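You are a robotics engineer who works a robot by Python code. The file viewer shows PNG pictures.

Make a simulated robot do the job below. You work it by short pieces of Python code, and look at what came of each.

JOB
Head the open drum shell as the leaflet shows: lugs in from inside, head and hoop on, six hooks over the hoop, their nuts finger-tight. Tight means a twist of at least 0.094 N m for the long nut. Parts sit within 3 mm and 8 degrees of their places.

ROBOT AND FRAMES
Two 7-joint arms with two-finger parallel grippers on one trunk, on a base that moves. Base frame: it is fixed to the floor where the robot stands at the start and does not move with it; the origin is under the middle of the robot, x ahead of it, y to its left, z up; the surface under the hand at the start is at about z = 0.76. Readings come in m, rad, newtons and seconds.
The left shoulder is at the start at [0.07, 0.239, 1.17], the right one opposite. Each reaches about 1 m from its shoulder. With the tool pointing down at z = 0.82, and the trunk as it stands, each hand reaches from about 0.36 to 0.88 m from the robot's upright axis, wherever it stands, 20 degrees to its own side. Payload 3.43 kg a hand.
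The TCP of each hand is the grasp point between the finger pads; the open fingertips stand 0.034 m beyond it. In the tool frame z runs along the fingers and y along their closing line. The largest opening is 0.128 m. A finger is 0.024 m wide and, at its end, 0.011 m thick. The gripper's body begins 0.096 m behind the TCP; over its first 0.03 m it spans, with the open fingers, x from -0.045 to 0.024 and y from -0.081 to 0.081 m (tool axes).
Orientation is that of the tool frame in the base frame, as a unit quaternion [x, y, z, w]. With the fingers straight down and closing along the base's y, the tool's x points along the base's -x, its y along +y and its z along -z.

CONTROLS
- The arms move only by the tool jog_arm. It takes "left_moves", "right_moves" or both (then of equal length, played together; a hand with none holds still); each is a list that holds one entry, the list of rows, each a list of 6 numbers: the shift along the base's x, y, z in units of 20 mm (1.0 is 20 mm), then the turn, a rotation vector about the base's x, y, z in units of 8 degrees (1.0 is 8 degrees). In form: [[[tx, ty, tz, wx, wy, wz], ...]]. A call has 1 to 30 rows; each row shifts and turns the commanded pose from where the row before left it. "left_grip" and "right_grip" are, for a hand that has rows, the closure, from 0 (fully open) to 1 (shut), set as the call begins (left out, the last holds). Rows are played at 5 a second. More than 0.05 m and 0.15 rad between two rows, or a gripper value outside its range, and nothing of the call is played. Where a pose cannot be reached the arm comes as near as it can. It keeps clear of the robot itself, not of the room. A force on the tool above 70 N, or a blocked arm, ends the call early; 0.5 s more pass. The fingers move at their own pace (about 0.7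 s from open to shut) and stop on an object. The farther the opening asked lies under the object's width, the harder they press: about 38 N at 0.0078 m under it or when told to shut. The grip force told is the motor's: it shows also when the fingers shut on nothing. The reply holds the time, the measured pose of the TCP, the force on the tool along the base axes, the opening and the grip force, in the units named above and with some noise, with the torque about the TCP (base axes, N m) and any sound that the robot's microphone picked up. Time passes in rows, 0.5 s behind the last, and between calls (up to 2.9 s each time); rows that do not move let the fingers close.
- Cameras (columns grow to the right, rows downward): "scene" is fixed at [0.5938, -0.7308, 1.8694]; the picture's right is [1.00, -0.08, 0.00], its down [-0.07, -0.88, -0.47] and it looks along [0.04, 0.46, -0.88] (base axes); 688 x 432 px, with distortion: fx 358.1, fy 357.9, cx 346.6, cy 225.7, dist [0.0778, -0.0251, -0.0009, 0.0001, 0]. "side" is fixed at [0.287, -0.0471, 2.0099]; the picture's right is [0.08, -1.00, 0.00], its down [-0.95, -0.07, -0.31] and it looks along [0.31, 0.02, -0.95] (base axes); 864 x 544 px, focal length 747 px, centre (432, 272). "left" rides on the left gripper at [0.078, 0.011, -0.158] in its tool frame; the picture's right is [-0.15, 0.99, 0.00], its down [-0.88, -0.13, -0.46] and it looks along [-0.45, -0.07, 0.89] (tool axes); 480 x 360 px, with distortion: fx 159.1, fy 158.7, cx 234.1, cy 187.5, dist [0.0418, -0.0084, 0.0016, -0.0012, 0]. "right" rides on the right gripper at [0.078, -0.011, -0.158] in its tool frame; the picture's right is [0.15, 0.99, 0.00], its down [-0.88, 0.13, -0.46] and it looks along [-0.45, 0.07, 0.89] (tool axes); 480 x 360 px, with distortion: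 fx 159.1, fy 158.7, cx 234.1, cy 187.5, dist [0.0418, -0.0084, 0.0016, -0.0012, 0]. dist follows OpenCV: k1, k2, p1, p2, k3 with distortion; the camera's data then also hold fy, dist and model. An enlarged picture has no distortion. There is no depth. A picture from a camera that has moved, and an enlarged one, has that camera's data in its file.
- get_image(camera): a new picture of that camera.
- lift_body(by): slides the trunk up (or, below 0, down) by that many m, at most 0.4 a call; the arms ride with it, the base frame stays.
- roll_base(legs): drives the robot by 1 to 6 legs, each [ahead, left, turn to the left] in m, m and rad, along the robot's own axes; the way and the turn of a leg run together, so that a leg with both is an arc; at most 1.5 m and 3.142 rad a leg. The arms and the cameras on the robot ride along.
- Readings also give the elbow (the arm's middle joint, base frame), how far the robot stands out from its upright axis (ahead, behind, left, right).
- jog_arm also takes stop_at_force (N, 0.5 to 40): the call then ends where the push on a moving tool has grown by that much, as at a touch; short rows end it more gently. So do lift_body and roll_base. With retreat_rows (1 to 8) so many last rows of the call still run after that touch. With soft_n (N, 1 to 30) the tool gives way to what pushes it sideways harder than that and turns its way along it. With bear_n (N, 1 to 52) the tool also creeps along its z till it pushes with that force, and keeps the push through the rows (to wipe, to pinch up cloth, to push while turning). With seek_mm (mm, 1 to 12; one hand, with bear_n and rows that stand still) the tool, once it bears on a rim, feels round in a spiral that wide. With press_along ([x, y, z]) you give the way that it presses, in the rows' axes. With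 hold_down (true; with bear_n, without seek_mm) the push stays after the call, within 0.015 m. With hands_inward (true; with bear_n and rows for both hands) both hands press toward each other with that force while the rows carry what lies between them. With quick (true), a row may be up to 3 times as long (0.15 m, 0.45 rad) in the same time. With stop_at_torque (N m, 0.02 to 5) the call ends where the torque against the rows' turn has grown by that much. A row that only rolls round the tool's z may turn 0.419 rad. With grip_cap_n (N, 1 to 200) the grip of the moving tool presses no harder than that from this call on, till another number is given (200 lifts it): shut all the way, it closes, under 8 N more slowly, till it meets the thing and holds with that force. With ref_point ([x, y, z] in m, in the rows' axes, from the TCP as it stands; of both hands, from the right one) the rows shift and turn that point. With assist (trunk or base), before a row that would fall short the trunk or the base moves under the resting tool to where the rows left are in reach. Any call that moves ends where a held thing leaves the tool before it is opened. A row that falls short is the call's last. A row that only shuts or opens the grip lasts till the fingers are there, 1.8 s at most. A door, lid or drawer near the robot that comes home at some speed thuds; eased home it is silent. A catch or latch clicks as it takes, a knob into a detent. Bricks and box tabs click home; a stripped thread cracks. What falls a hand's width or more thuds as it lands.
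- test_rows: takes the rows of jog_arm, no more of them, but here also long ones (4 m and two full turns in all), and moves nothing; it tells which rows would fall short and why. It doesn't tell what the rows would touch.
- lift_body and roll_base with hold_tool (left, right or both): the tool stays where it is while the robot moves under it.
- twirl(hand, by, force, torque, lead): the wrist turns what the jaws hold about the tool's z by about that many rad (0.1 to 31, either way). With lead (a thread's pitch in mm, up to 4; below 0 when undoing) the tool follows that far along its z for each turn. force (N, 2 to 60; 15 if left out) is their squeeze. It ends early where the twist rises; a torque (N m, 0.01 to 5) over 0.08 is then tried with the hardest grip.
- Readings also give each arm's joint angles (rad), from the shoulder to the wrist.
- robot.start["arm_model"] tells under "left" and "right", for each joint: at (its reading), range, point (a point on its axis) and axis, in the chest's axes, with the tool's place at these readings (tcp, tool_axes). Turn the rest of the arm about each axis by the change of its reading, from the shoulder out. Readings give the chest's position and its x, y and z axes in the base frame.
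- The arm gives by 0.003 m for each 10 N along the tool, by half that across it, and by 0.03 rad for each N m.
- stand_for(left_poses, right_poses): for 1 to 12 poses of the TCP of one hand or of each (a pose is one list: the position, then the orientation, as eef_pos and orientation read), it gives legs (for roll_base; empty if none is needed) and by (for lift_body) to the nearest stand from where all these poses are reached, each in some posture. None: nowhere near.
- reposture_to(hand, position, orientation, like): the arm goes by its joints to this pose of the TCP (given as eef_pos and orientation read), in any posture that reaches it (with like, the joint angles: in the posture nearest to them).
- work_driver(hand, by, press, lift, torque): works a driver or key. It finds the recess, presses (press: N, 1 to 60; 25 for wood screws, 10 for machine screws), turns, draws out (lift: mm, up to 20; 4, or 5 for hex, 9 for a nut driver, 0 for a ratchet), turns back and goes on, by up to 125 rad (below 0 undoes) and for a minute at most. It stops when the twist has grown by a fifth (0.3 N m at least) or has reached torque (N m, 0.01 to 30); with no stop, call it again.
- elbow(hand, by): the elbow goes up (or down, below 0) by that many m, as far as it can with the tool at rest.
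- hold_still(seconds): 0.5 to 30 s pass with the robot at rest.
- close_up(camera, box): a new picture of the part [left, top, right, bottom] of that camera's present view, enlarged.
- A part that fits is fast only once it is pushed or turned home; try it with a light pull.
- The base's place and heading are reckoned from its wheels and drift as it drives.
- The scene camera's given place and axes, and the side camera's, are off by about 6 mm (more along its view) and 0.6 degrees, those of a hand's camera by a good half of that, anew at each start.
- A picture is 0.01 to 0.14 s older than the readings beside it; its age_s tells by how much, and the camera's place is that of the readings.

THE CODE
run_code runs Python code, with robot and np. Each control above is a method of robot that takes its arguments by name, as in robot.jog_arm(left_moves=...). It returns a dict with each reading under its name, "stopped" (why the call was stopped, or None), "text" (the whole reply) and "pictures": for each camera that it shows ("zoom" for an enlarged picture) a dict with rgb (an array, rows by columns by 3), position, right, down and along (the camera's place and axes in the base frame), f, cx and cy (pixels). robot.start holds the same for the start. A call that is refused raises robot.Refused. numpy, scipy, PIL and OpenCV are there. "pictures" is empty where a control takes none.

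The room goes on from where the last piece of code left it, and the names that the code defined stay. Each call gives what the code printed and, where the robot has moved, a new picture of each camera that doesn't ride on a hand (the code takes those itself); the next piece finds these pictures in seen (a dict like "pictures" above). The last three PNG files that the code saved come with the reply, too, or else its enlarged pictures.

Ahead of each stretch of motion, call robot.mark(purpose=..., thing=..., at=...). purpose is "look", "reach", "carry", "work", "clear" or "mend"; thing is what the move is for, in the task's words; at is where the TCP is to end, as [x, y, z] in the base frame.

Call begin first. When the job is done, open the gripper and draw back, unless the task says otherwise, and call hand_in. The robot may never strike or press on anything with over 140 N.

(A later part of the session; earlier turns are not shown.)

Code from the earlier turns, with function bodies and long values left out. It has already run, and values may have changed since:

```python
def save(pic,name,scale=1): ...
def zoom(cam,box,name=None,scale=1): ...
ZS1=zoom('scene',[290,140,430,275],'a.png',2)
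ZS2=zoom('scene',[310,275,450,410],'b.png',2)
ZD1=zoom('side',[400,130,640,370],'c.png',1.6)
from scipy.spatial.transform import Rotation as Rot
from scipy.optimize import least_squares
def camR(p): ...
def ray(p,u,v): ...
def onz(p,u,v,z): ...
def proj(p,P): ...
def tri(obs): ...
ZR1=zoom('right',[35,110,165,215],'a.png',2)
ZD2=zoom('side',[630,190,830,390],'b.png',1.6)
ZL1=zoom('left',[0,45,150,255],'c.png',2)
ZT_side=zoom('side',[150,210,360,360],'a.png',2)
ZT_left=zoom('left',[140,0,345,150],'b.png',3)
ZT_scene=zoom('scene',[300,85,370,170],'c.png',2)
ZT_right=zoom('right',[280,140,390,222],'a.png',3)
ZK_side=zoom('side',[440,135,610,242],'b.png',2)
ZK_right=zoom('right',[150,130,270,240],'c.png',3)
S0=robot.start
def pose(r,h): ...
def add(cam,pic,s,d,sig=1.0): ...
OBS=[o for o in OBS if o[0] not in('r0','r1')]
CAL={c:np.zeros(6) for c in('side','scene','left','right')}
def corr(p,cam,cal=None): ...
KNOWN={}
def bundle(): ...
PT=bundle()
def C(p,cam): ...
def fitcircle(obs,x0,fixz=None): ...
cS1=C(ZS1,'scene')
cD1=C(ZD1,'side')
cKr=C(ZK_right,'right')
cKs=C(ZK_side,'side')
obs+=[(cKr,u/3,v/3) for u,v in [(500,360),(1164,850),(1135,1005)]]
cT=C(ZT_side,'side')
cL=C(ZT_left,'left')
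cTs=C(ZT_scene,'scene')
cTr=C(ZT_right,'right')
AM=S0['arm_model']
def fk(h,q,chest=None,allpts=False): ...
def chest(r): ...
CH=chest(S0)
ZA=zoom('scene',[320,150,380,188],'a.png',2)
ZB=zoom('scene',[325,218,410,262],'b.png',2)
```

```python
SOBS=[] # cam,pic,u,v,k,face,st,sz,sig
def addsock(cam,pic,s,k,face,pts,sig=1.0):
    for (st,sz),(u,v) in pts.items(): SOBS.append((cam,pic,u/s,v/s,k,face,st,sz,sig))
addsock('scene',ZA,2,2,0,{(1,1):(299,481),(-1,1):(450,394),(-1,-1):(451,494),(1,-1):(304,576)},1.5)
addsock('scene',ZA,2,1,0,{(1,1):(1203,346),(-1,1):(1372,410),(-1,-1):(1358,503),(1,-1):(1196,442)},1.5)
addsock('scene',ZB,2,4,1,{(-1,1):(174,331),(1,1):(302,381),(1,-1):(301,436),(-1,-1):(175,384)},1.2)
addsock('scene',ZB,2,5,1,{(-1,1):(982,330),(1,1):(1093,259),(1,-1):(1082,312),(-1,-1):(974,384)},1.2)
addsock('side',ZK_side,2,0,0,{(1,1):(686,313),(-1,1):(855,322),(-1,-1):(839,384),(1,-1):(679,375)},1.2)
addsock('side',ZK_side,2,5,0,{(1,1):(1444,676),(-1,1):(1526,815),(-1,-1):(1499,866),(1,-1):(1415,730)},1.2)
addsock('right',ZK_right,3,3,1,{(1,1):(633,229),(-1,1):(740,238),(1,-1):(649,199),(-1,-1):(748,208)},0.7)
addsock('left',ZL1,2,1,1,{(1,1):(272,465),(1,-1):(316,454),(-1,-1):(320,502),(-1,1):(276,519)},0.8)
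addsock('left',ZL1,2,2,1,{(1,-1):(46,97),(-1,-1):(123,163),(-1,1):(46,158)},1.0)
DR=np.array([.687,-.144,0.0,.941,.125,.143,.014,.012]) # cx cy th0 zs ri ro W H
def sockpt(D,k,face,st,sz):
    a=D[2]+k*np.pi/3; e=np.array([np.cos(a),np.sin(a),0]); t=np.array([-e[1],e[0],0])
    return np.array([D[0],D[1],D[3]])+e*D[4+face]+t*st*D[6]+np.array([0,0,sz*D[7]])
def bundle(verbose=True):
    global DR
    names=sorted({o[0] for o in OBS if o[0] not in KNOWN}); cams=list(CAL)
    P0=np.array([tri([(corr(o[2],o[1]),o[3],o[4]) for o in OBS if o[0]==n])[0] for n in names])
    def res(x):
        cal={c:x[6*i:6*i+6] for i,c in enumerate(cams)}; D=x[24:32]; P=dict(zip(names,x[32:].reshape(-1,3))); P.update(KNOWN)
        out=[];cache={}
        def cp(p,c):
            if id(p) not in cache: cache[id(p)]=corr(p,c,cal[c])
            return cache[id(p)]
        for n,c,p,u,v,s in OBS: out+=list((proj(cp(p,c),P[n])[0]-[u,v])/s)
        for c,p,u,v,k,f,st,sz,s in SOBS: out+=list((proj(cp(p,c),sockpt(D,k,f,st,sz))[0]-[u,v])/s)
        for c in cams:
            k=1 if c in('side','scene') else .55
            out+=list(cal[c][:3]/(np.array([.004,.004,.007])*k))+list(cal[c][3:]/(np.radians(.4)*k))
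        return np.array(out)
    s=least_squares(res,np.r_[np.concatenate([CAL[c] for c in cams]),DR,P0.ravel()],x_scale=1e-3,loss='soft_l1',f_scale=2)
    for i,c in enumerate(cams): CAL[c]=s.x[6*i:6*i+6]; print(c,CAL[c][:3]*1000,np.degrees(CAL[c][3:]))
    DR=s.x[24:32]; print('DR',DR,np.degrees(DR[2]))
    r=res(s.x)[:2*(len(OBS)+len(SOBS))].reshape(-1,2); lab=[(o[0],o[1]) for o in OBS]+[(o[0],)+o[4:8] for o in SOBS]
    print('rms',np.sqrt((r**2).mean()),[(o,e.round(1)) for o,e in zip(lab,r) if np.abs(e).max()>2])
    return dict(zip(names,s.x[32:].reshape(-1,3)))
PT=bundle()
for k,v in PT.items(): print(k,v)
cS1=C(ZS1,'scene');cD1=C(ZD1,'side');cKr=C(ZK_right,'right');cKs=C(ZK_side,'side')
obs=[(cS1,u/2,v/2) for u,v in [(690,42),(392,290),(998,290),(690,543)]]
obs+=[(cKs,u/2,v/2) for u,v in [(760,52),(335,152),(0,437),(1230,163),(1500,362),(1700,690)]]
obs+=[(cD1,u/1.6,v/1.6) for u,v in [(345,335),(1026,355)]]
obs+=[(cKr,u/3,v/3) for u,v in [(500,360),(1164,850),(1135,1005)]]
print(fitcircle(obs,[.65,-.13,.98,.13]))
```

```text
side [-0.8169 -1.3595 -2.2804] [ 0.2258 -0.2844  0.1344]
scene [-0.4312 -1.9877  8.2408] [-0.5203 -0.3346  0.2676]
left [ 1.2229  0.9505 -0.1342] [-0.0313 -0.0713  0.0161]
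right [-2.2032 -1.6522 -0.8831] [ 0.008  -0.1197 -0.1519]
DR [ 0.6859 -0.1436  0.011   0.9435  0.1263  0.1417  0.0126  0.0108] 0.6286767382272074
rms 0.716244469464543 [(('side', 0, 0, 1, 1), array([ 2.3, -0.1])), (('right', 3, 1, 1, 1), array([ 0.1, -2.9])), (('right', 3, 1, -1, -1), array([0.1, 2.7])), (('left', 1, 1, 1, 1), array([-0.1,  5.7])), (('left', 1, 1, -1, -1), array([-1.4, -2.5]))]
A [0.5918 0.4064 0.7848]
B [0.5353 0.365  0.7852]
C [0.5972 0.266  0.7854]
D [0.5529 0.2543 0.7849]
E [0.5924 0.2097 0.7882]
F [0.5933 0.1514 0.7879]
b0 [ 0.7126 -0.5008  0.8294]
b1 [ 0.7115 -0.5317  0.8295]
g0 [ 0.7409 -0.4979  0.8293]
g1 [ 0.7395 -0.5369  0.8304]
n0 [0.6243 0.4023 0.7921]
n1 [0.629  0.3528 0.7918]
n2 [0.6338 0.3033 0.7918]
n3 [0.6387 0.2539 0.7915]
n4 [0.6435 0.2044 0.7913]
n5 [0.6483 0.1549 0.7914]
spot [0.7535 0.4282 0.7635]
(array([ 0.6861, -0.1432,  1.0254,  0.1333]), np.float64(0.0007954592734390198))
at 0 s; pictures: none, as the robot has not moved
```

```python
add('side',ZT_side,2,dict(Ah=(450,690),Bh=(256.5,956),Ch=(727,693),Dh=(748,890.5),Eh=(1144,897.5),Fh=(1422,907)))
add('left',ZT_left,3,dict(Ah=(1058.5,282),Ch=(810,352),Dh=(744,120),Eh=(389,225),Fh=(149,286.5)),0.7)
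add('scene',ZT_scene,2,dict(Ah=(564,292),Bh=(393,241),Ch=(584,411),Dh=(464,441),Eh=(484,628),Fh=(494,764)),1.5)
SOBS=[o for o in SOBS if not(o[0]=='left' and o[4]==1 and o[6]==1 and o[7]==1)]
PT=bundle()
for k in 'ABCDEF':
    d=PT[k]-PT[k+'h']; print(k,PT[k+'h'],PT[k],np.linalg.norm(d[:2]).round(4),np.degrees(np.arctan2(d[1],d[0])).round(1))
rad=np.radians; UP=np.array([0,0,1.])
def ev(a): return np.array([np.cos(a),np.sin(a),0.])
def toolR(psi,lean=0.0):
    a=ev(psi); z=-UP*np.cos(lean)+a*np.sin(lean); x=-a*np.cos(lean)-UP*np.sin(lean)
    return np.c_[x,np.cross(z,x),z]
ST=S0
def cur(h): return pose(ST,h)
def dense(wps,blend=0.04,m=60):
    P=[np.array(w[0],float) for w in wps]; Rs=[w[1] for w in wps]; n=len(P)-1
    L=[np.linalg.norm(P[i+1]-P[i]) for i in range(n)]
    ts=np.linspace(0,n,m*n+1); ps=[];rs=[]
    for t in ts:
        i=min(int(t),n-1);f=t-i; p=P[i]+(P[i+1]-P[i])*f
        for j in(i,i+1):
            if 0<j<n and L[j-1]>1e-6 and L[j]>1e-6:
                b=wps[j][2] if len(wps[j])>2 else blend
                fa=min(b/L[j-1],.5);fb=min(b/L[j],.5)
                if b>0 and j-fa<t<j+fb:
                    s=.5+.5*((t-j)/fa if t<j else (t-j)/fb)
                    A=P[j]+(P[j-1]-P[j])*fa;B=P[j]+(P[j+1]-P[j])*fb
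                    p=(1-s)**2*A+2*s*(1-s)*P[j]+s*s*B
        rv=Rot.from_matrix(Rs[i+1]@Rs[i].T).as_rotvec()
        ps.append(p);rs.append(Rot.from_rotvec(rv*f).as_matrix()@Rs[i])
    return np.array(ps),Rot.from_matrix(np.array(rs))
def plan(wps,v=0.04,w=0.135,blend=0.04,n=None,ease=True):
    ps,rs=dense(wps,blend)
    c=np.maximum(np.linalg.norm(np.diff(ps,axis=0),axis=1)/v,(rs[1:]*rs[:-1].inv()).magnitude()/w)+1e-9
    s=np.r_[0,np.cumsum(c)]
    def prof(n):
        u=np.ones(n)
        if ease and n>=3: u[0]=u[-1]=.45
        if ease and n>=6: u[0]=u[-1]=.35;u[1]=u[-2]=.75
        return u
    if n is None:
        n=1
        while prof(n).sum()<s[-1]: n+=1
    u=np.r_[0,np.cumsum(prof(n))]; u=u/u[-1]*s[-1]
    from scipy.spatial.transform import Slerp
    P=np.c_[[np.interp(u,s,ps[:,k]) for k in range(3)]].T; R=Slerp(s,rs)(np.clip(u,0,s[-1]))
    return np.c_[np.diff(P,axis=0)/.02,(R[1:]*R[:-1].inv()).as_rotvec()/rad(8)]
def show(r,hs=('left','right')):
    for h in hs:
        print(h,np.array(r[h+'_eef_pos']),'F',r[h+'_ft_force'],'T',r[h+'_ft_torque'],'w',r[h+'_gripper_width'],r[h+'_gripper_force'],'q',np.round(r[h+'_joint angles'],2))
    extra=[l for l in r['text'].split('\n') if not l.startswith(('left_','right_','trunk tr','robot x','stands','chest','clock'))]
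    print('t',r['clock'],'stop',r['stopped'],extra)
def jog(L=None,R=None,lg=None,rg=None,quiet=False,**kw):
    global ST,CH
    n=len(L if L is not None else R)
    nch=-(-n//30); sz=-(-n//nch)
    for i in range(0,n,sz):
        a={}
        if L is not None:
            a['left_moves']=[np.asarray(L)[i:i+sz].tolist()]
            if lg is not None: a['left_grip']=float(lg)
        if R is not None:
            a['right_moves']=[np.asarray(R)[i:i+sz].tolist()]
            if rg is not None: a['right_grip']=float(rg)
        ST=robot.jog_arm(**a,**kw); CH=chest(ST)
        if ST['stopped']: break
    if not quiet: show(ST,[h for h,x in(('left',L),('right',R)) if x is not None])
    return ST
def gw(w): return float(np.clip(1-w/0.128,0,1))
def go(h,wps,width=None,v=0.04,w=0.135,blend=0.04,hold=0,n=None,ease=True,**kw):
    rows=plan([cur(h)]+list(wps),v,w,blend,n,ease)
    if hold: rows=np.r_[rows,np.zeros((hold,6))]
    g=None if width is None else gw(width)
    return jog(L=rows,lg=g,**kw) if h=='left' else jog(R=rows,rg=g,**kw)
def go2(wl,wr,lw=None,rw=None,v=0.04,w=0.135,blend=0.04,hold=0,**kw):
    a=plan([cur('left')]+list(wl),v,w,blend);b=plan([cur('right')]+list(wr),v,w,blend);n=max(len(a),len(b))
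    a=plan([cur('left')]+list(wl),v,w,blend,n);b=plan([cur('right')]+list(wr),v,w,blend,n)
    if hold: a=np.r_[a,np.zeros((hold,6))];b=np.r_[b,np.zeros((hold,6))]
    return jog(a,b,None if lw is None else gw(lw),None if rw is None else gw(rw),**kw)
def longrows(wps):
    return [list((b[0]-a[0])/.02)+list(Rot.from_matrix(b[1]@a[1].T).as_rotvec()/rad(8)) for a,b in zip(wps[:-1],wps[1:])]
def test(h,wps):
    r=robot.test_rows(**{h+'_moves':[longrows([cur(h)]+[(np.array(w[0],float),w[1]) for w in wps])]}); return r['text']
DC=np.array([DR[0],DR[1],0])
for k,psi,sa in [('E',6,0),('F',17,60),('A',87,120),('D',-85,-60),('C',-88,-120),('B',-78,-180)]:
    p=PT[k+'h']+[0,0,.02]; s=DC+ev(rad(sa))*.11+[0,0,.97]; s0=DC+ev(rad(sa))*.06+[0,0,.97]
    print(k,test('left',[(p+[0,0,.1],toolR(rad(psi),rad(8))),(p,toolR(rad(psi),rad(8))),(p+[0,0,.27],toolR(rad(psi),rad(8))),(s0+[0,0,.11],toolR(rad(sa),rad(8))),(s0,toolR(rad(sa),rad(8))),(s,toolR(rad(sa),rad(8)))]))
```

```text
side [-1.4683 -2.0555 -2.9694] [ 0.2636 -0.3083  0.1443]
scene [-0.3528 -1.9432  7.7624] [-0.5114 -0.3365  0.2843]
left [0.9068 0.7868 0.1619] [-0.0561 -0.1241 -0.0165]
right [-2.0634 -1.6712 -0.9499] [-0.0034 -0.1118 -0.1339]
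DR [ 0.686  -0.1435  0.0112  0.9432  0.1263  0.1418  0.0125  0.0108] 0.6394955387224116
rms 0.5868785937553765 [(('Fh', 'scene'), array([2.7, 0.2])), (('side', 0, 0, 1, 1), array([ 2.5, -0.1])), (('right', 3, 1, 1, 1), array([ 0.1, -2.8])), (('right', 3, 1, -1, -1), array([0.1, 2.7]))]
A [0.5904 0.3681 0.7918] [0.5917 0.4067 0.7843] 0.0386 88.2
B [0.5245 0.4015 0.7907] [0.5352 0.3655 0.7845] 0.0375 -73.5
C [0.5952 0.3039 0.7915] [0.5971 0.2663 0.785 ] 0.0377 -87.1
D [0.5486 0.2915 0.7922] [0.5527 0.2545 0.7846] 0.0373 -83.7
E [0.5545 0.2007 0.7905] [0.5922 0.2098 0.7878] 0.0389 13.6
F [0.5573 0.1365 0.7907] [0.5932 0.1515 0.7875] 0.0389 22.7
E left hand would fall short: row 4, 5, 6 (row 4: the arm would meet the other arm; short by 0.006 m and 0.0 rad; no clear posture reaches the last pose from here; it does with the base 0.1 m ahead and 0.0 to the left; it does with the tool turned by [0.0, -0.524, 0.0] rad about the base axes; with assist the robot looks for a place from which the rows are in reach)
F every row is in reach
A left hand would fall short: row 5 (row 5: the arm would meet the other arm; short by 0.051 m and 0.0 rad; another posture of the arm reaches the last pose; with assist the robot looks for a place from which the rows are in reach)
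D left hand would fall short: row 4, 5, 6 (row 4: the arm would meet the other arm; short by 0.022 m and 0.017 rad; no clear posture reaches the last pose from here; it does with the base 0.071 m ahead and -0.071 to the left; it does with the tool turned by [-0.454, -0.262, 0.0] rad about the base axes; with assist the robot looks for a place from which the rows are in reach)
C left hand would fall short: row 4, 5, 6 (row 4: the arm would meet the other arm; short by 0.01 m and 0.017 rad; the last pose is in reach with the trunk moved by 0.05 m; with assist the robot looks for a place from which the rows are in reach)
B every row is in reach
at 0 s; pictures: scene, side
```

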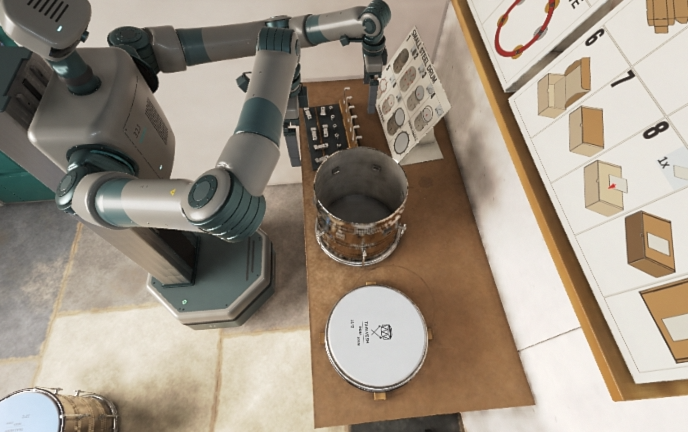

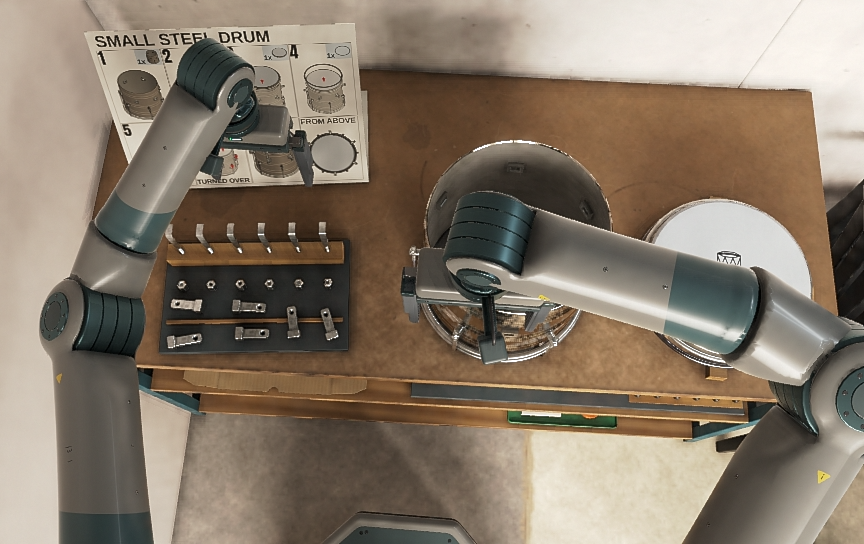

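```python
LEAN=rad(8)
def luggrasp(k,tilt):
    d=PT[k]-PT[k+'h']; psi=np.arctan2(d[1],d[0]); R=toolR(psi,LEAN-tilt)
    ft=PT[k+'h']-0.007*ev(psi); ft[2]=0.777
    return ft-0.034*R[:,2],R
gp,gR=luggrasp('E',0)
robot.mark(purpose='reach',thing='first lug',at=gp.tolist())
go2([(gp+[0.03,0,.13],gR),(gp+[0,0,.05],gR)],[(np.array([.44,-.42,1.12]),toolR(0))],lw=0.032,hold=1)
H1=zoom('left',[170,90,290,180],'a.png',3)
p=robot.get_image(camera='left')['pictures']['left']; save(p,'b.png',2)
print(proj(C(H1,'left'),[PT['E'],PT['Eh']])*3)
```

```text
left [0.542  0.1973 0.8629] F [0.0, -0.8, 0.3] T [0.01, 0.0, 0.02] w 0.0324 0.2 q [ 1.24  0.74 -1.35  2.1   1.21 -1.68  1.54]
right [ 0.4398 -0.4188  1.1207] F [-0.5, 0.2, 0.2] T [-0.03, 0.01, -0.02] w 0.128 0.1 q [ 2.05  1.27 -1.57  2.08 -1.21  1.9  -2.27]
t 3.8 stop None ["left joints allow a turn about the tool's z of: [4.538, -1.571]", "right joints allow a turn about the tool's z of: [5.236, -0.698]"]
[[ 805.4537 1126.708 ]
 [ 765.8681  887.8393]]
at 4 s; pictures: scene, side, a.png, b.png
```

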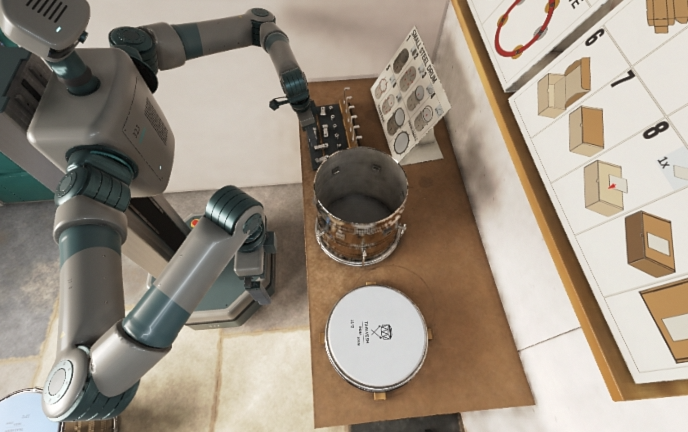

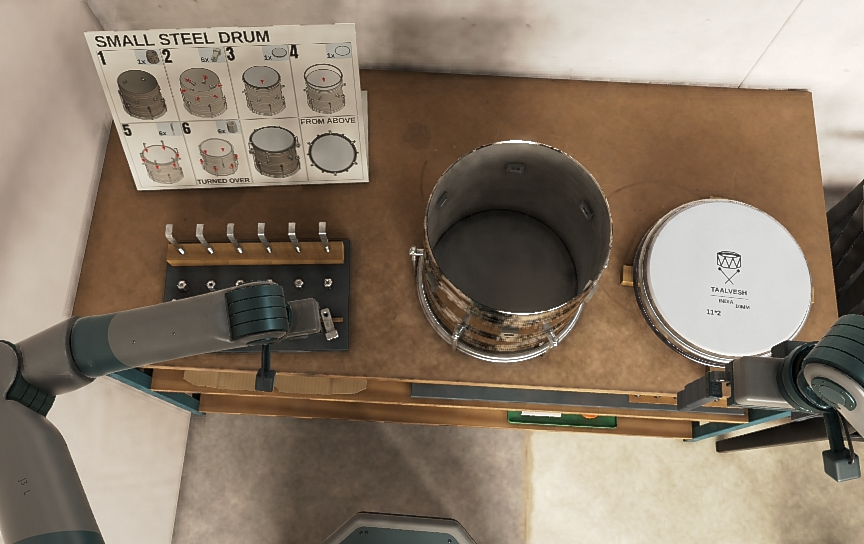

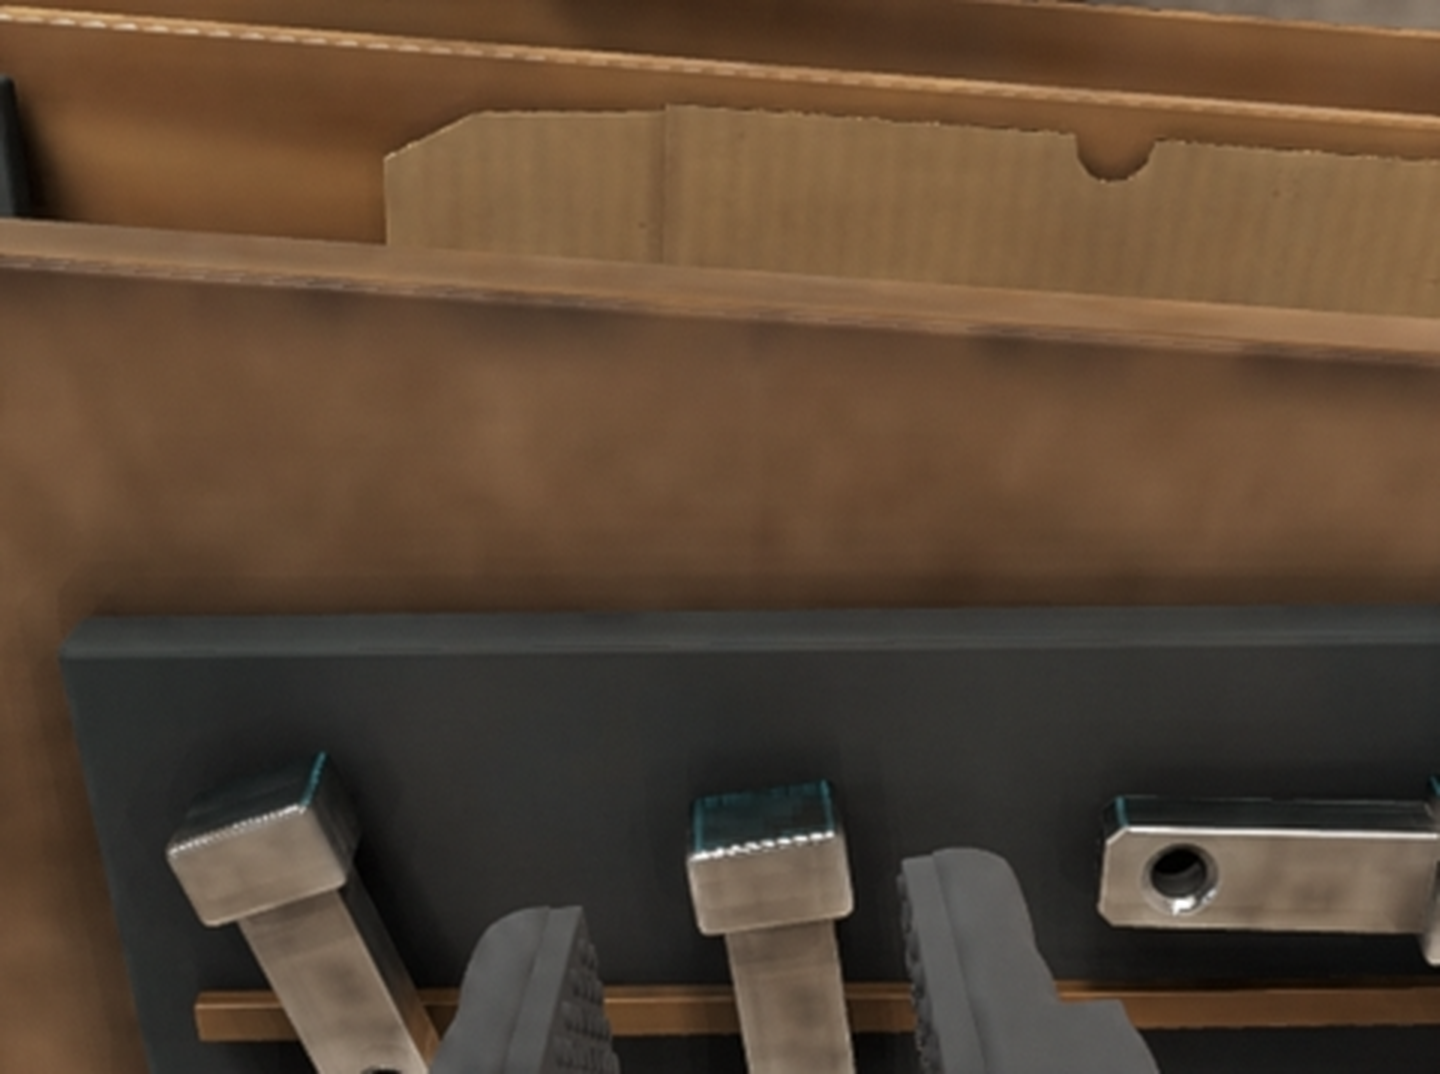

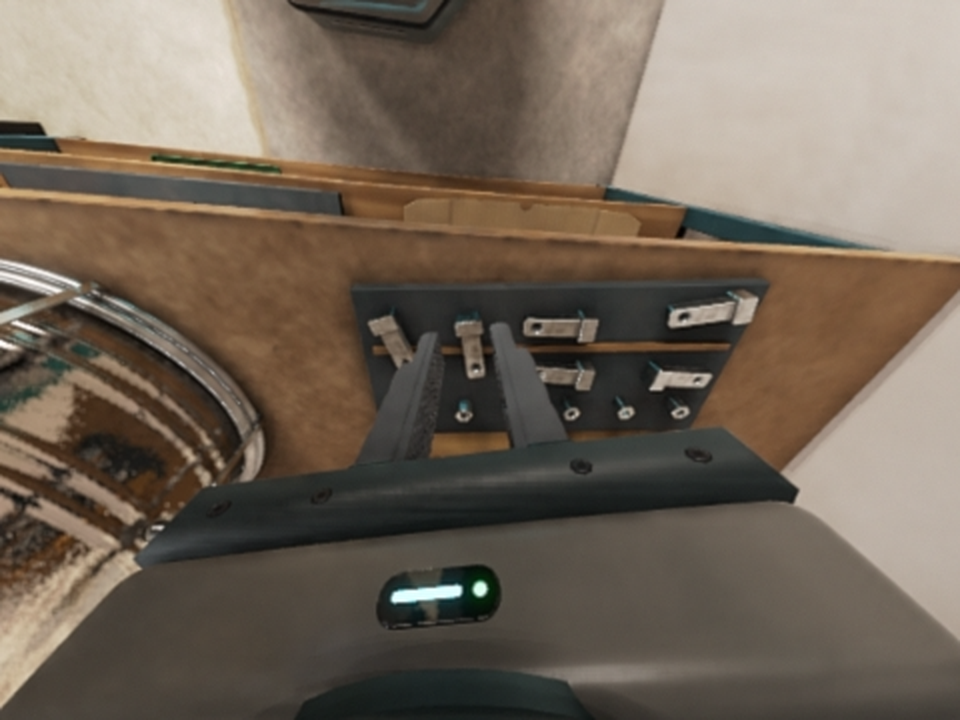

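```python
ST1=ST
H1b=zoom('left',[170,135,380,225],'a.png',3.5)
H1c=zoom('left',[195,145,275,215],'b.png',3)
p=zoom('side',[90,30,370,195],'c.png',2)
```

```text
at 4 s; pictures: a.png, b.png, c.png
```

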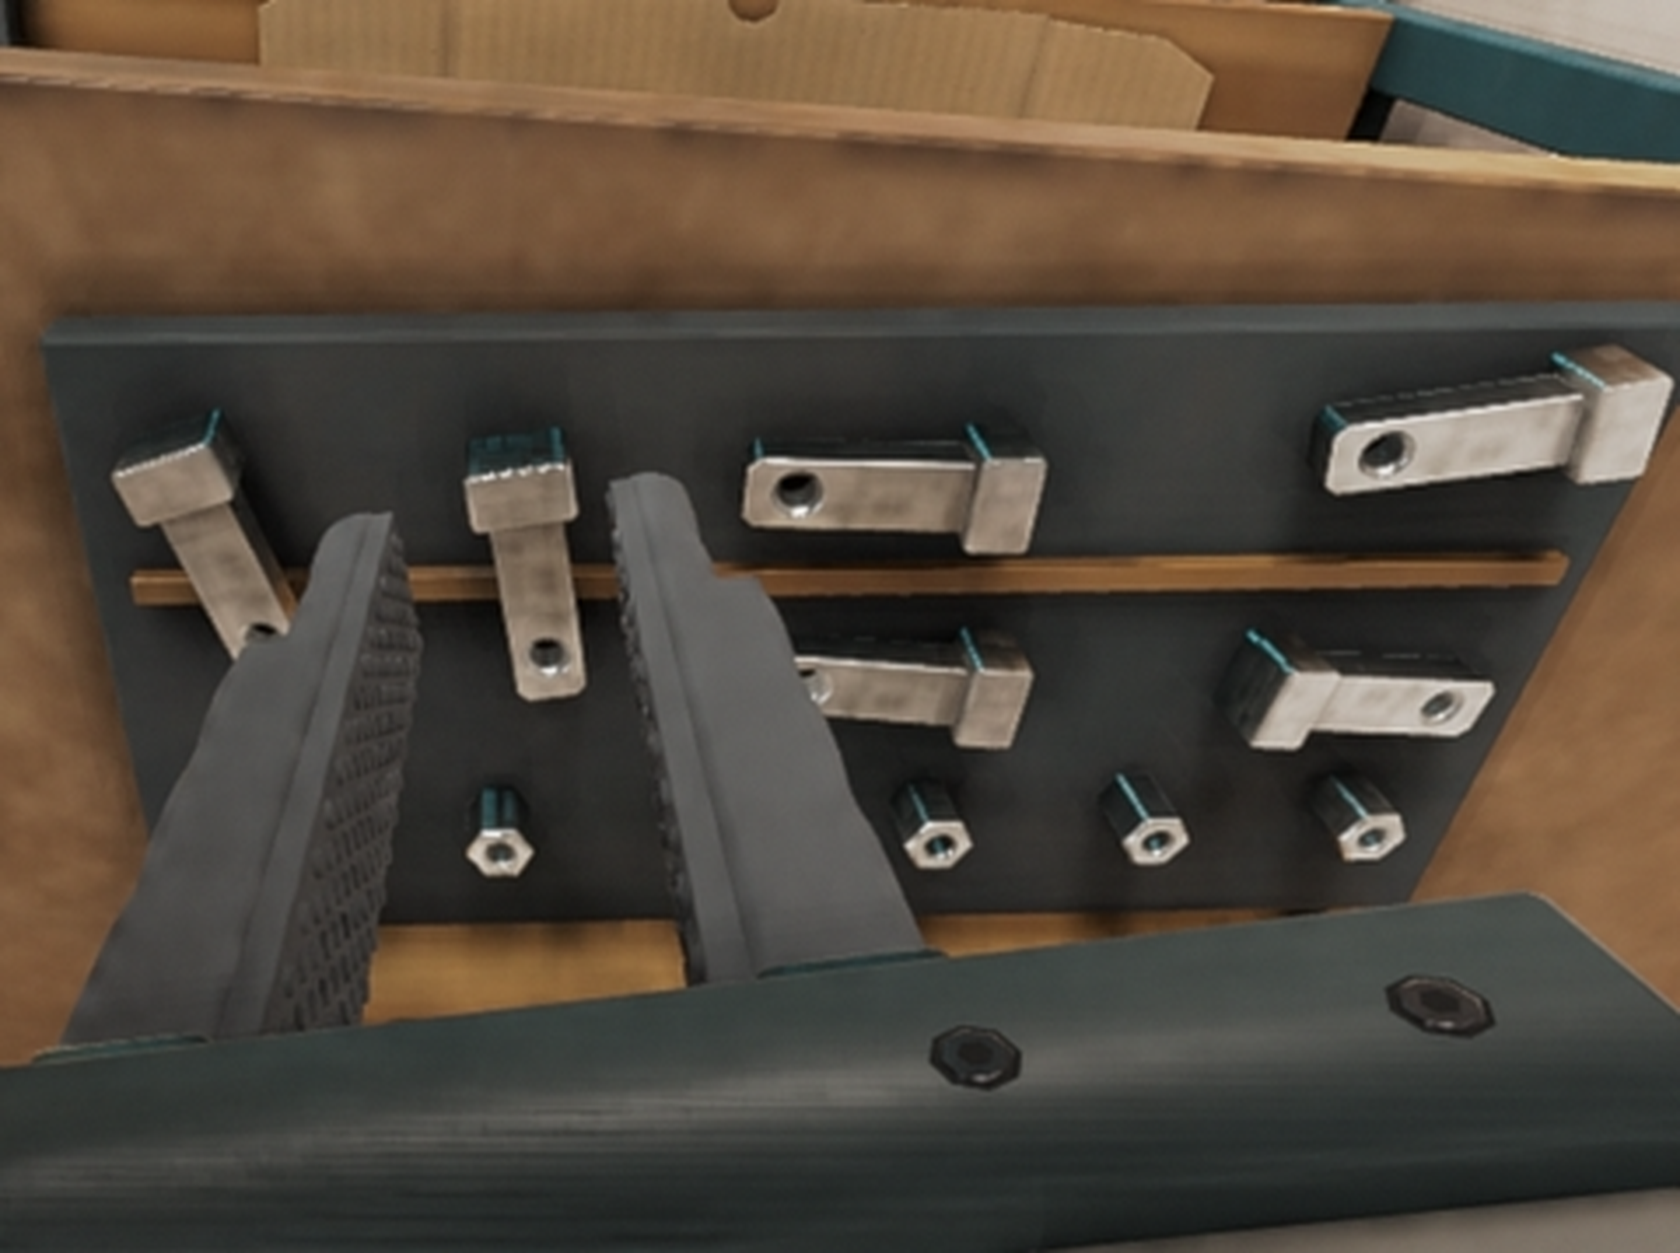

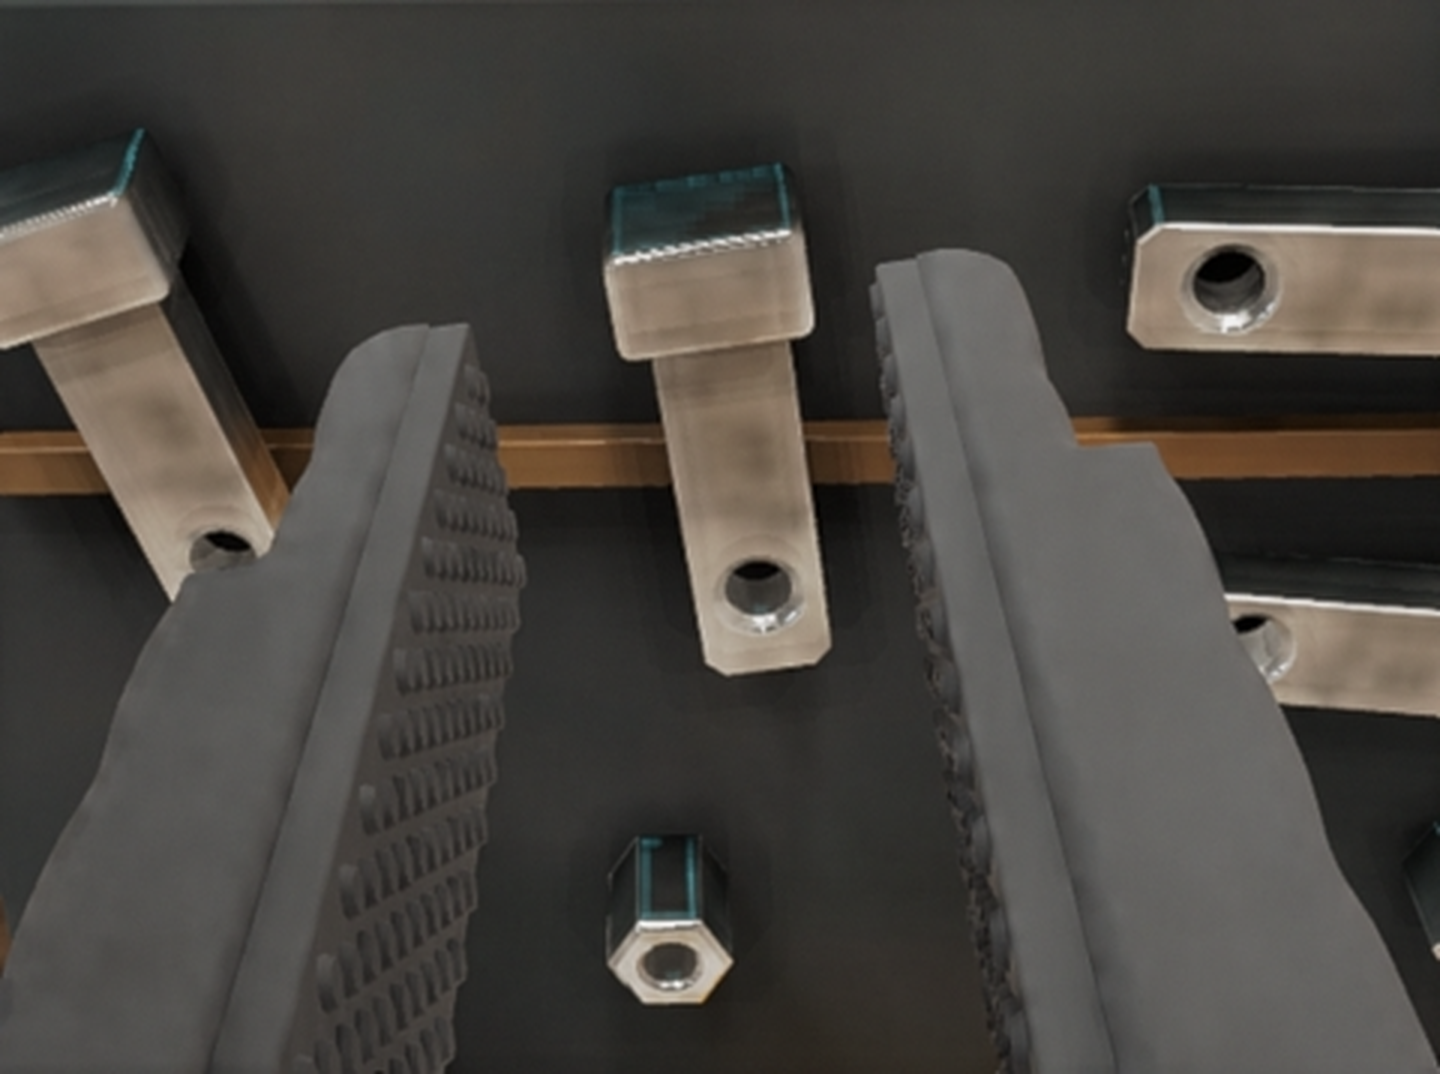

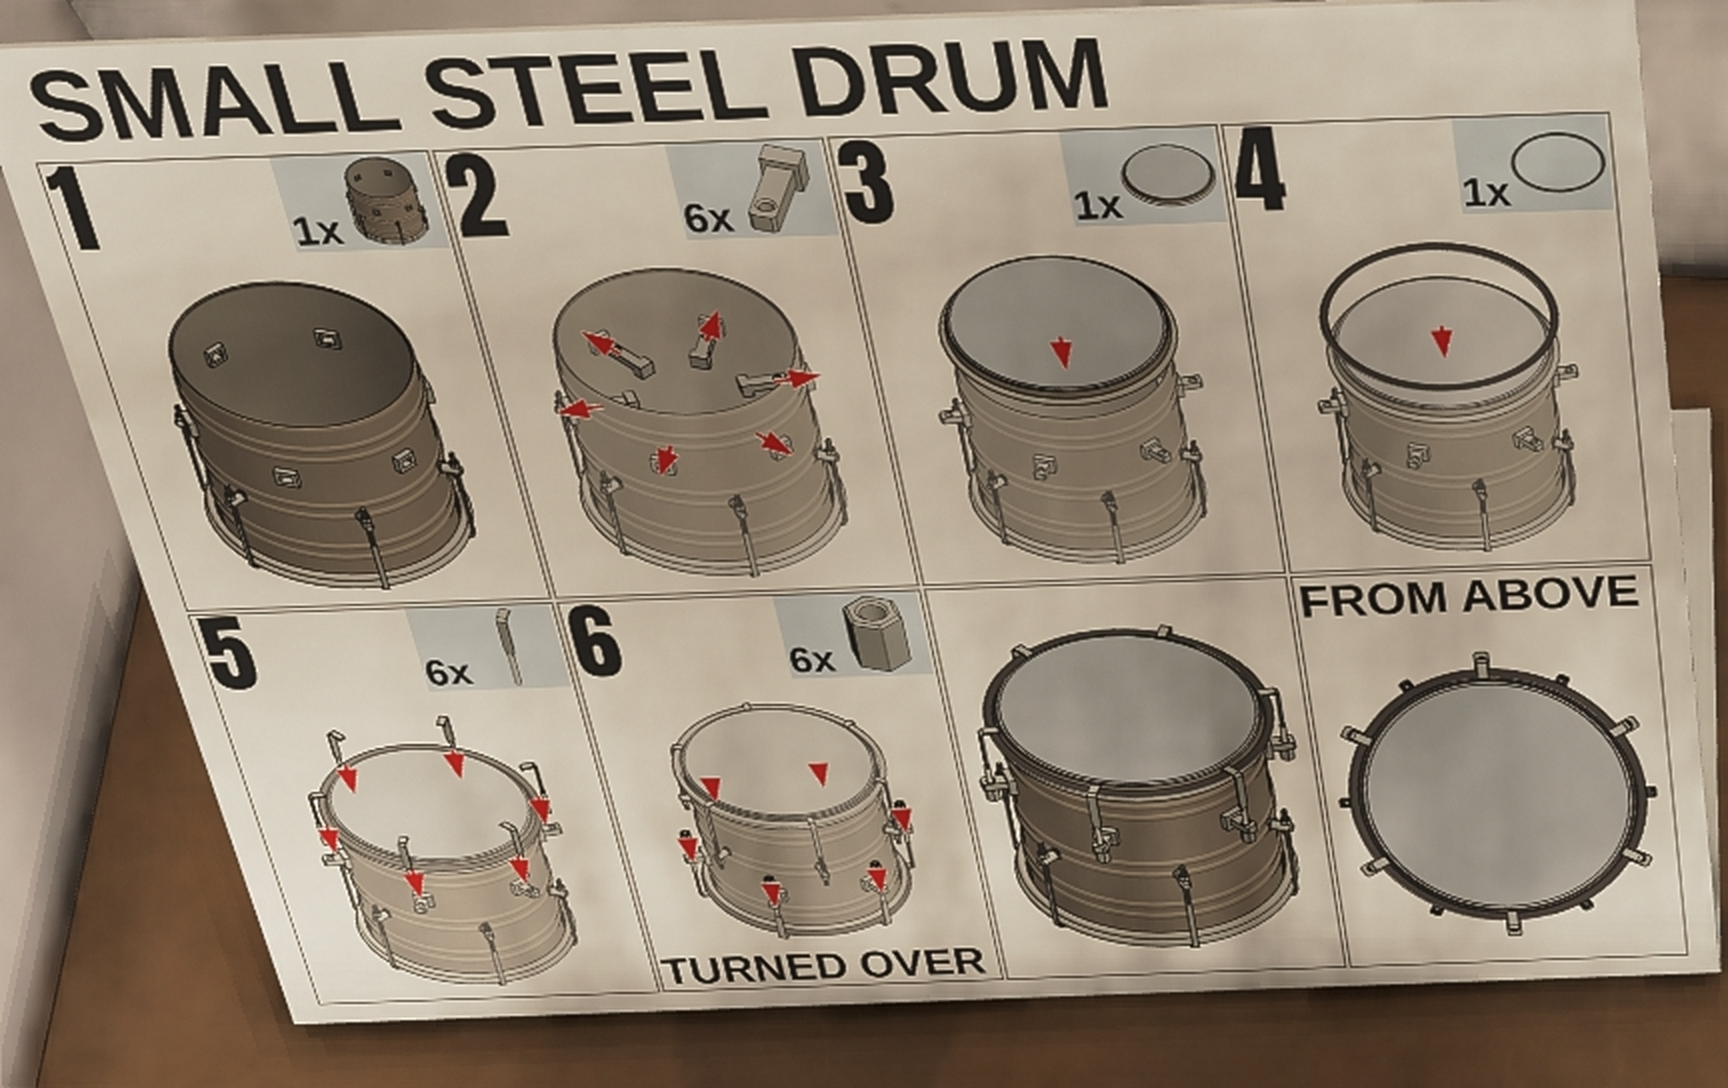

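```python
add('left',H1b,3.5,dict(E=(549,657),D=(798,494),B=(1386,454),A=(1442,706),n0=(1372,837),n1=(1156,841),n2=(938,845),n4=(500,852),Eh=(521,500),Fh=(175,487),Dh=(1004,505),Ch=(994,708),Ah=(1295,710),Bh=(1623,431)),0.7)
add('left',H1c,3,dict(E=(760,592),D=(1231,286),n4=(670,963),Eh=(709,297)),1.2)
PT=bundle()
p,R=pose(ST1,'left')
print(proj(C(H1c,'left'),[p+R@[x,y,.034] for x in(.012,-.012) for y in(-.0162,.0162)])*3)
for k in 'ABCDEF':
    d=PT[k]-PT[k+'h']; print(k,PT[k+'h'],PT[k],np.linalg.norm(d[:2]).round(4),np.degrees(np.arctan2(d[1],d[0])).round(1))
c=C(H1c,'left')
z=PT['E'][2]
print('shank',[onz(c,u/3,v/3,z) for u,v in[(704,660),(831,645),(726,675),(816,663)]])
z=PT['Eh'][2]
print('head',[onz(c,u/3,v/3,z) for u,v in[(604,262),(802,232),(817,333),(621,363)]])
print('nut',[onz(c,u/3,v/3,PT['n4'][2]) for u,v in[(606,963),(734,962),(670,920),(670,1004)]])
```

```text
side [-1.4638 -1.9277 -4.3336] [ 0.3568 -0.3405  0.1011]
scene [-1.4154 -0.7044  6.2918] [-0.494  -0.2939  0.214 ]
left [0.0546 0.0304 0.6302] [-0.2243 -0.0827 -0.0995]
right [-2.4446 -3.2317 -1.6275] [-0.081  -0.0837 -0.1777]
DR [ 0.6843 -0.1445  0.0104  0.9422  0.1265  0.1421  0.0126  0.0108] 0.5966356778579243
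rms 0.5713428603860182 [(('Fh', 'scene'), array([ 2.8, -0.1])), (('side', 0, 0, 1, 1), array([ 2.5, -0.2])), (('right', 3, 1, 1, 1), array([ 0.2, -2.9])), (('right', 3, 1, -1, -1), array([0.1, 2.7]))]
[[495.4707 332.608 ]
 [883.0115 277.5263]
 [546.2375 590.8628]
 [914.6561 541.1722]]
A [0.5887 0.3679 0.7908] [0.59   0.4065 0.7833] 0.0386 88.1
B [0.5223 0.4007 0.7917] [0.5334 0.3653 0.7835] 0.0371 -72.6
C [0.5934 0.3037 0.7903] [0.5953 0.2658 0.7839] 0.0379 -87.1
D [0.5467 0.2913 0.7908] [0.5508 0.254  0.7834] 0.0375 -83.7
E [0.5527 0.2001 0.7903] [0.5903 0.2094 0.7863] 0.0387 13.9
F [0.5554 0.1361 0.79  ] [0.5913 0.1509 0.7865] 0.0389 22.5
shank [array([0.5995, 0.204 , 0.7863]), array([0.5964, 0.2179, 0.7863]), array([0.6014, 0.2066, 0.7863]), array([0.599 , 0.2165, 0.7863])]
head [array([0.5498, 0.1894, 0.7903]), array([0.5451, 0.2085, 0.7903]), array([0.5559, 0.2113, 0.7903]), array([0.5609, 0.1919, 0.7903])]
nut [array([0.6422, 0.196 , 0.7899]), array([0.6409, 0.2113, 0.7899]), array([0.6348, 0.2031, 0.7899]), array([0.6483, 0.2042, 0.7899])]
at 4 s; pictures: none, as the robot has not moved
```

```python
p,R=pose(ST1,'left')
KNOWN['fa']=p+R@[.012,-.0169,.034]; KNOWN['fb']=p+R@[.012,.0169,.034]
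add('left',H1c,3,dict(fa=(469,323),fb=(876,266)),0.8)
PT=bundle()
for k in 'ABCDEF':
    d=PT[k]-PT[k+'h']; print(k,PT[k+'h'],PT[k],np.linalg.norm(d[:2]).round(4),np.degrees(np.arctan2(d[1],d[0])).round(1))
def luggrasp(k,tilt):
    d=PT[k]-PT[k+'h']; psi=np.arctan2(d[1],d[0]); R=toolR(psi,LEAN-tilt)
    ft=PT[k+'h']-0.007*ev(psi); ft[2]=0.7765
    return ft-0.034*R[:,2],R
gp,gR=luggrasp('E',0); print(gp)
robot.mark(purpose='reach',thing='first lug',at=gp.tolist())
go('left',[(gp+[0,0,.02],gR),(gp,gR)],v=0.015,stop_at_force=6)
H2=zoom('left',[195,135,275,205],'a.png',3)
```

```text
side [-2.2161 -2.5251 -4.2248] [ 0.3459 -0.3203  0.0593]
scene [-0.892  -0.6514  6.7915] [-0.5334 -0.3054  0.1815]
left [1.3124 0.952  1.5566] [-0.2785 -0.1049 -0.1617]
right [-1.4821 -2.6939 -0.9009] [-0.0641 -0.098  -0.2249]
DR [ 0.6852 -0.1434  0.0098  0.9415  0.1266  0.1422  0.0126  0.0109] 0.5588857283576603
rms 0.5687318875386006 [(('Fh', 'scene'), array([ 2.8, -0.1])), (('side', 0, 0, 1, 1), array([ 2.4, -0.1])), (('right', 3, 1, 1, 1), array([ 0.2, -2.9])), (('right', 3, 1, -1, -1), array([0.2, 2.7]))]
A [0.5899 0.3695 0.7904] [0.5912 0.408  0.783 ] 0.0386 88.1
B [0.5234 0.4022 0.7915] [0.5345 0.3669 0.7832] 0.037 -72.6
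C [0.5945 0.3052 0.7899] [0.5964 0.2673 0.7834] 0.0379 -87.2
D [0.5478 0.2928 0.7904] [0.5518 0.2556 0.783 ] 0.0375 -83.8
E [0.5538 0.2016 0.7898] [0.5913 0.2109 0.7858] 0.0387 13.8
F [0.5563 0.1376 0.7895] [0.5923 0.1524 0.7859] 0.0389 22.4
[0.5424 0.1988 0.8102]
left [0.5405 0.1995 0.811 ] F [0.1, -0.3, -0.3] T [0.03, 0.01, -0.01] w 0.0324 0.1 q [ 1.17  0.75 -1.4   2.07  1.12 -1.61  1.52]
t 6.3 stop None ["left joints allow a turn about the tool's z of: [4.712, -1.745]"]
at 6 s; pictures: scene, side, a.png
```

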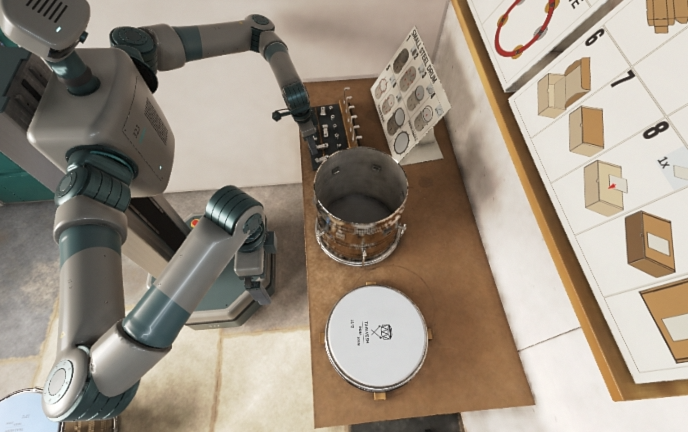

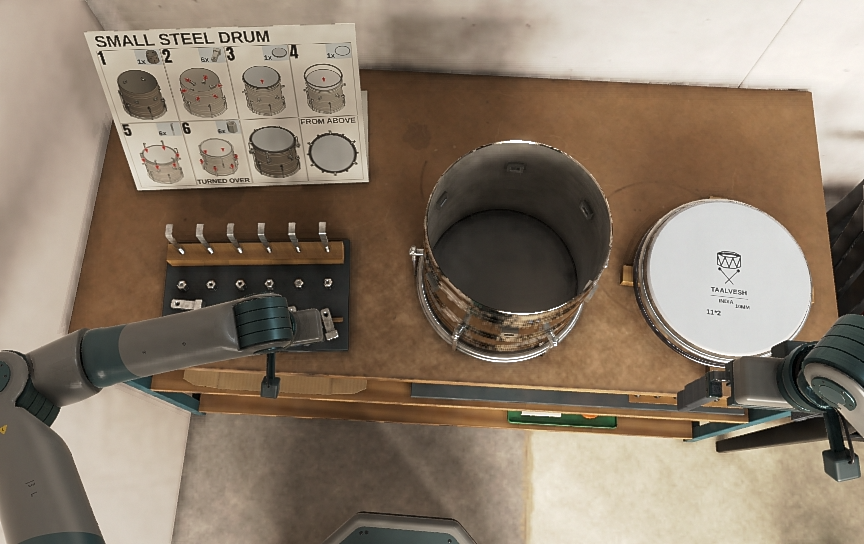

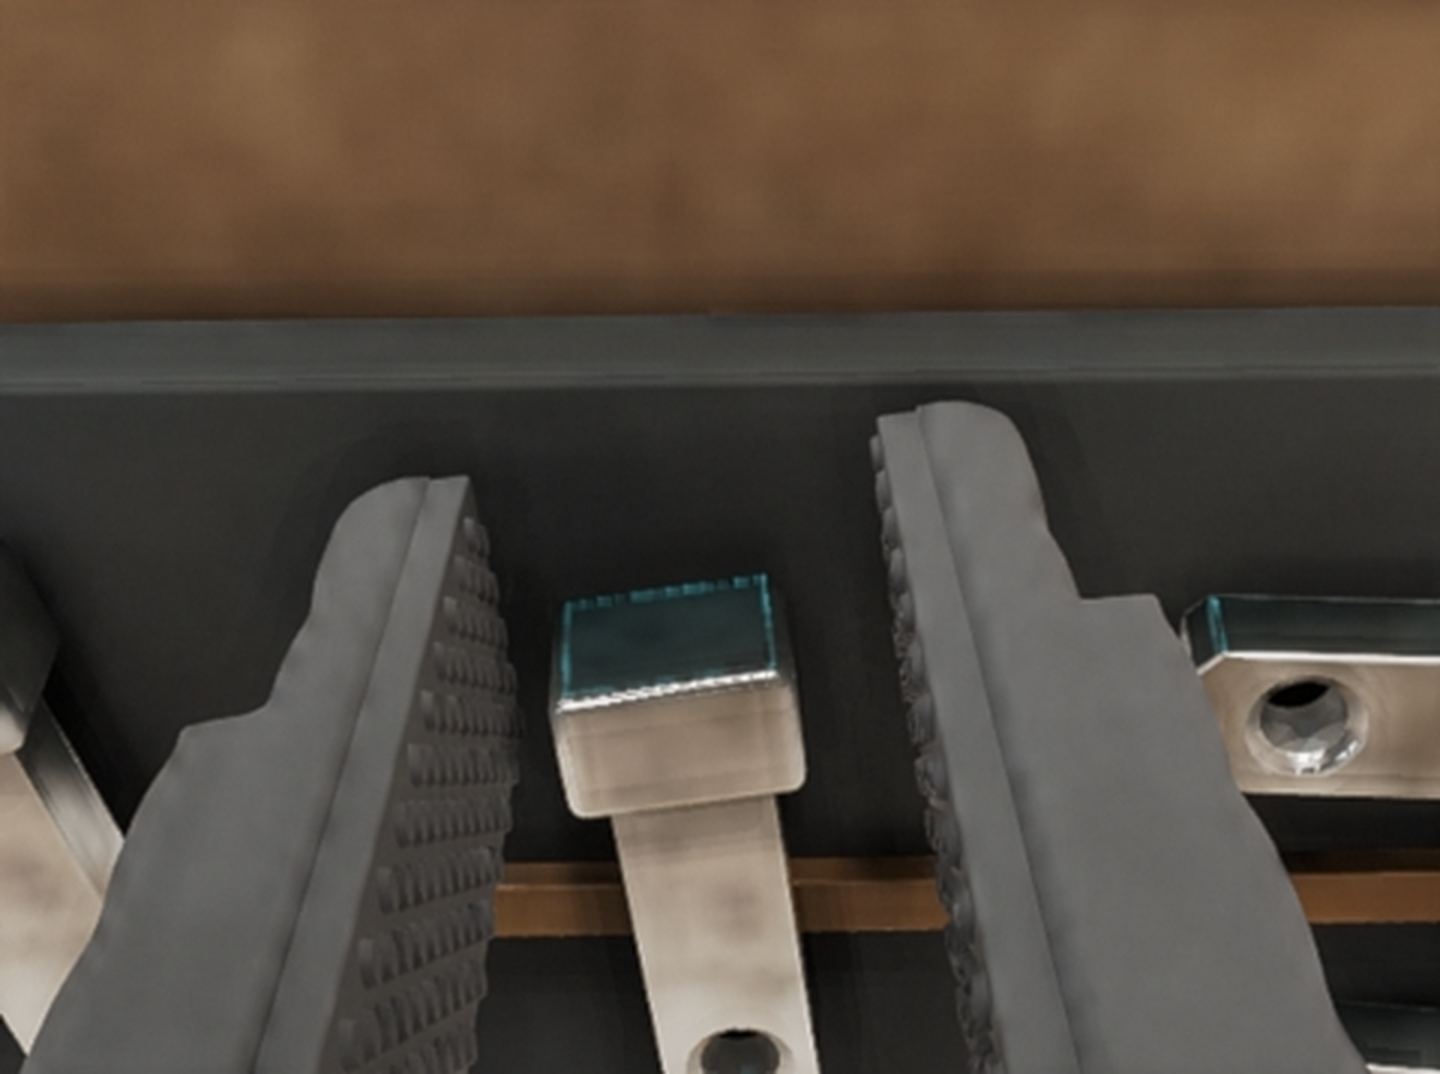

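```python
ST2=ST
add('left',H2,3,dict(D=(1308,724),Eh=(679,750)),1.5)
jog(L=np.zeros((1,6)),lg=1.0)
print(ST['text'])
H3=zoom('left',[195,155,275,215],'a.png',3)
for i in range(4):
    r=robot.get_image(camera='left'); print(r['pictures']['left']['position'],r['pictures']['left']['along'],r.get('clock'),r.get('left_eef_pos'))
```

```text
left [0.5404 0.1994 0.8112] F [0.8, -0.4, 1.1] T [-0.03, 0.02, 0.0] w 0.0193 38.2 q [ 1.16  0.75 -1.4   2.06  1.12 -1.6   1.52]
t 7.0 stop None ["left joints allow a turn about the tool's z of: [4.712, -1.745]"]
clock: 7.0
left_eef_pos: [0.5404, 0.1994, 0.8112]
left_orientation: [-0.123, 0.99, 0.007, 0.069]
left_ft_force: [0.8, -0.4, 1.1]
left_mean force: [-0.07, -0.18, 0.58]
left_ft_torque: [-0.03, 0.02, 0.0]
left_gripper_width: 0.0193
left_gripper_force: 38.2
left_joint angles: [1.162, 0.749, -1.398, 2.065, 1.119, -1.602, 1.524]
left_elbow: [0.3784, 0.5097, 1.044]
right_eef_pos: [0.4399, -0.4188, 1.1207]
right_orientation: [0.001, 1.0, 0.0, -0.001]
right_ft_force: [0.6, 0.6, -0.5]
right_mean force: [0.26, -0.26, 0.23]
right_ft_torque: [-0.02, 0.01, 0.02]
right_gripper_width: 0.128
right_gripper_force: 0.0
right_joint angles: [2.047, 1.274, -1.567, 2.084, -1.213, 1.895, -2.272]
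right_elbow: [0.2112, -0.642, 1.2407]
left joints allow a turn about the tool's z of: [4.712, -1.745]
trunk travel left (down, up): [-0.65, 0.29]
robot x, y, heading: [0.0028, 0.0005, -0.003]
stands out: [0.574, 0.299, 0.581, 0.715]
chest position: [0.0041, -0.0015, 1.1686]
chest axes: [[1.0, 0.0, -0.0033], [0.0, 1.0, 0.0008], [0.0033, -0.0008, 1.0]]
[0.4417 0.1872 0.9577] [ 0.5685  0.0711 -0.8196] None None
[0.4417 0.1872 0.9577] [ 0.5685  0.0711 -0.8196] None None
[0.4417 0.1872 0.9577] [ 0.5685  0.0711 -0.8196] None None
[0.4417 0.1872 0.9577] [ 0.5685  0.0711 -0.8196] None None
at 7 s; pictures: scene, side, a.png
```

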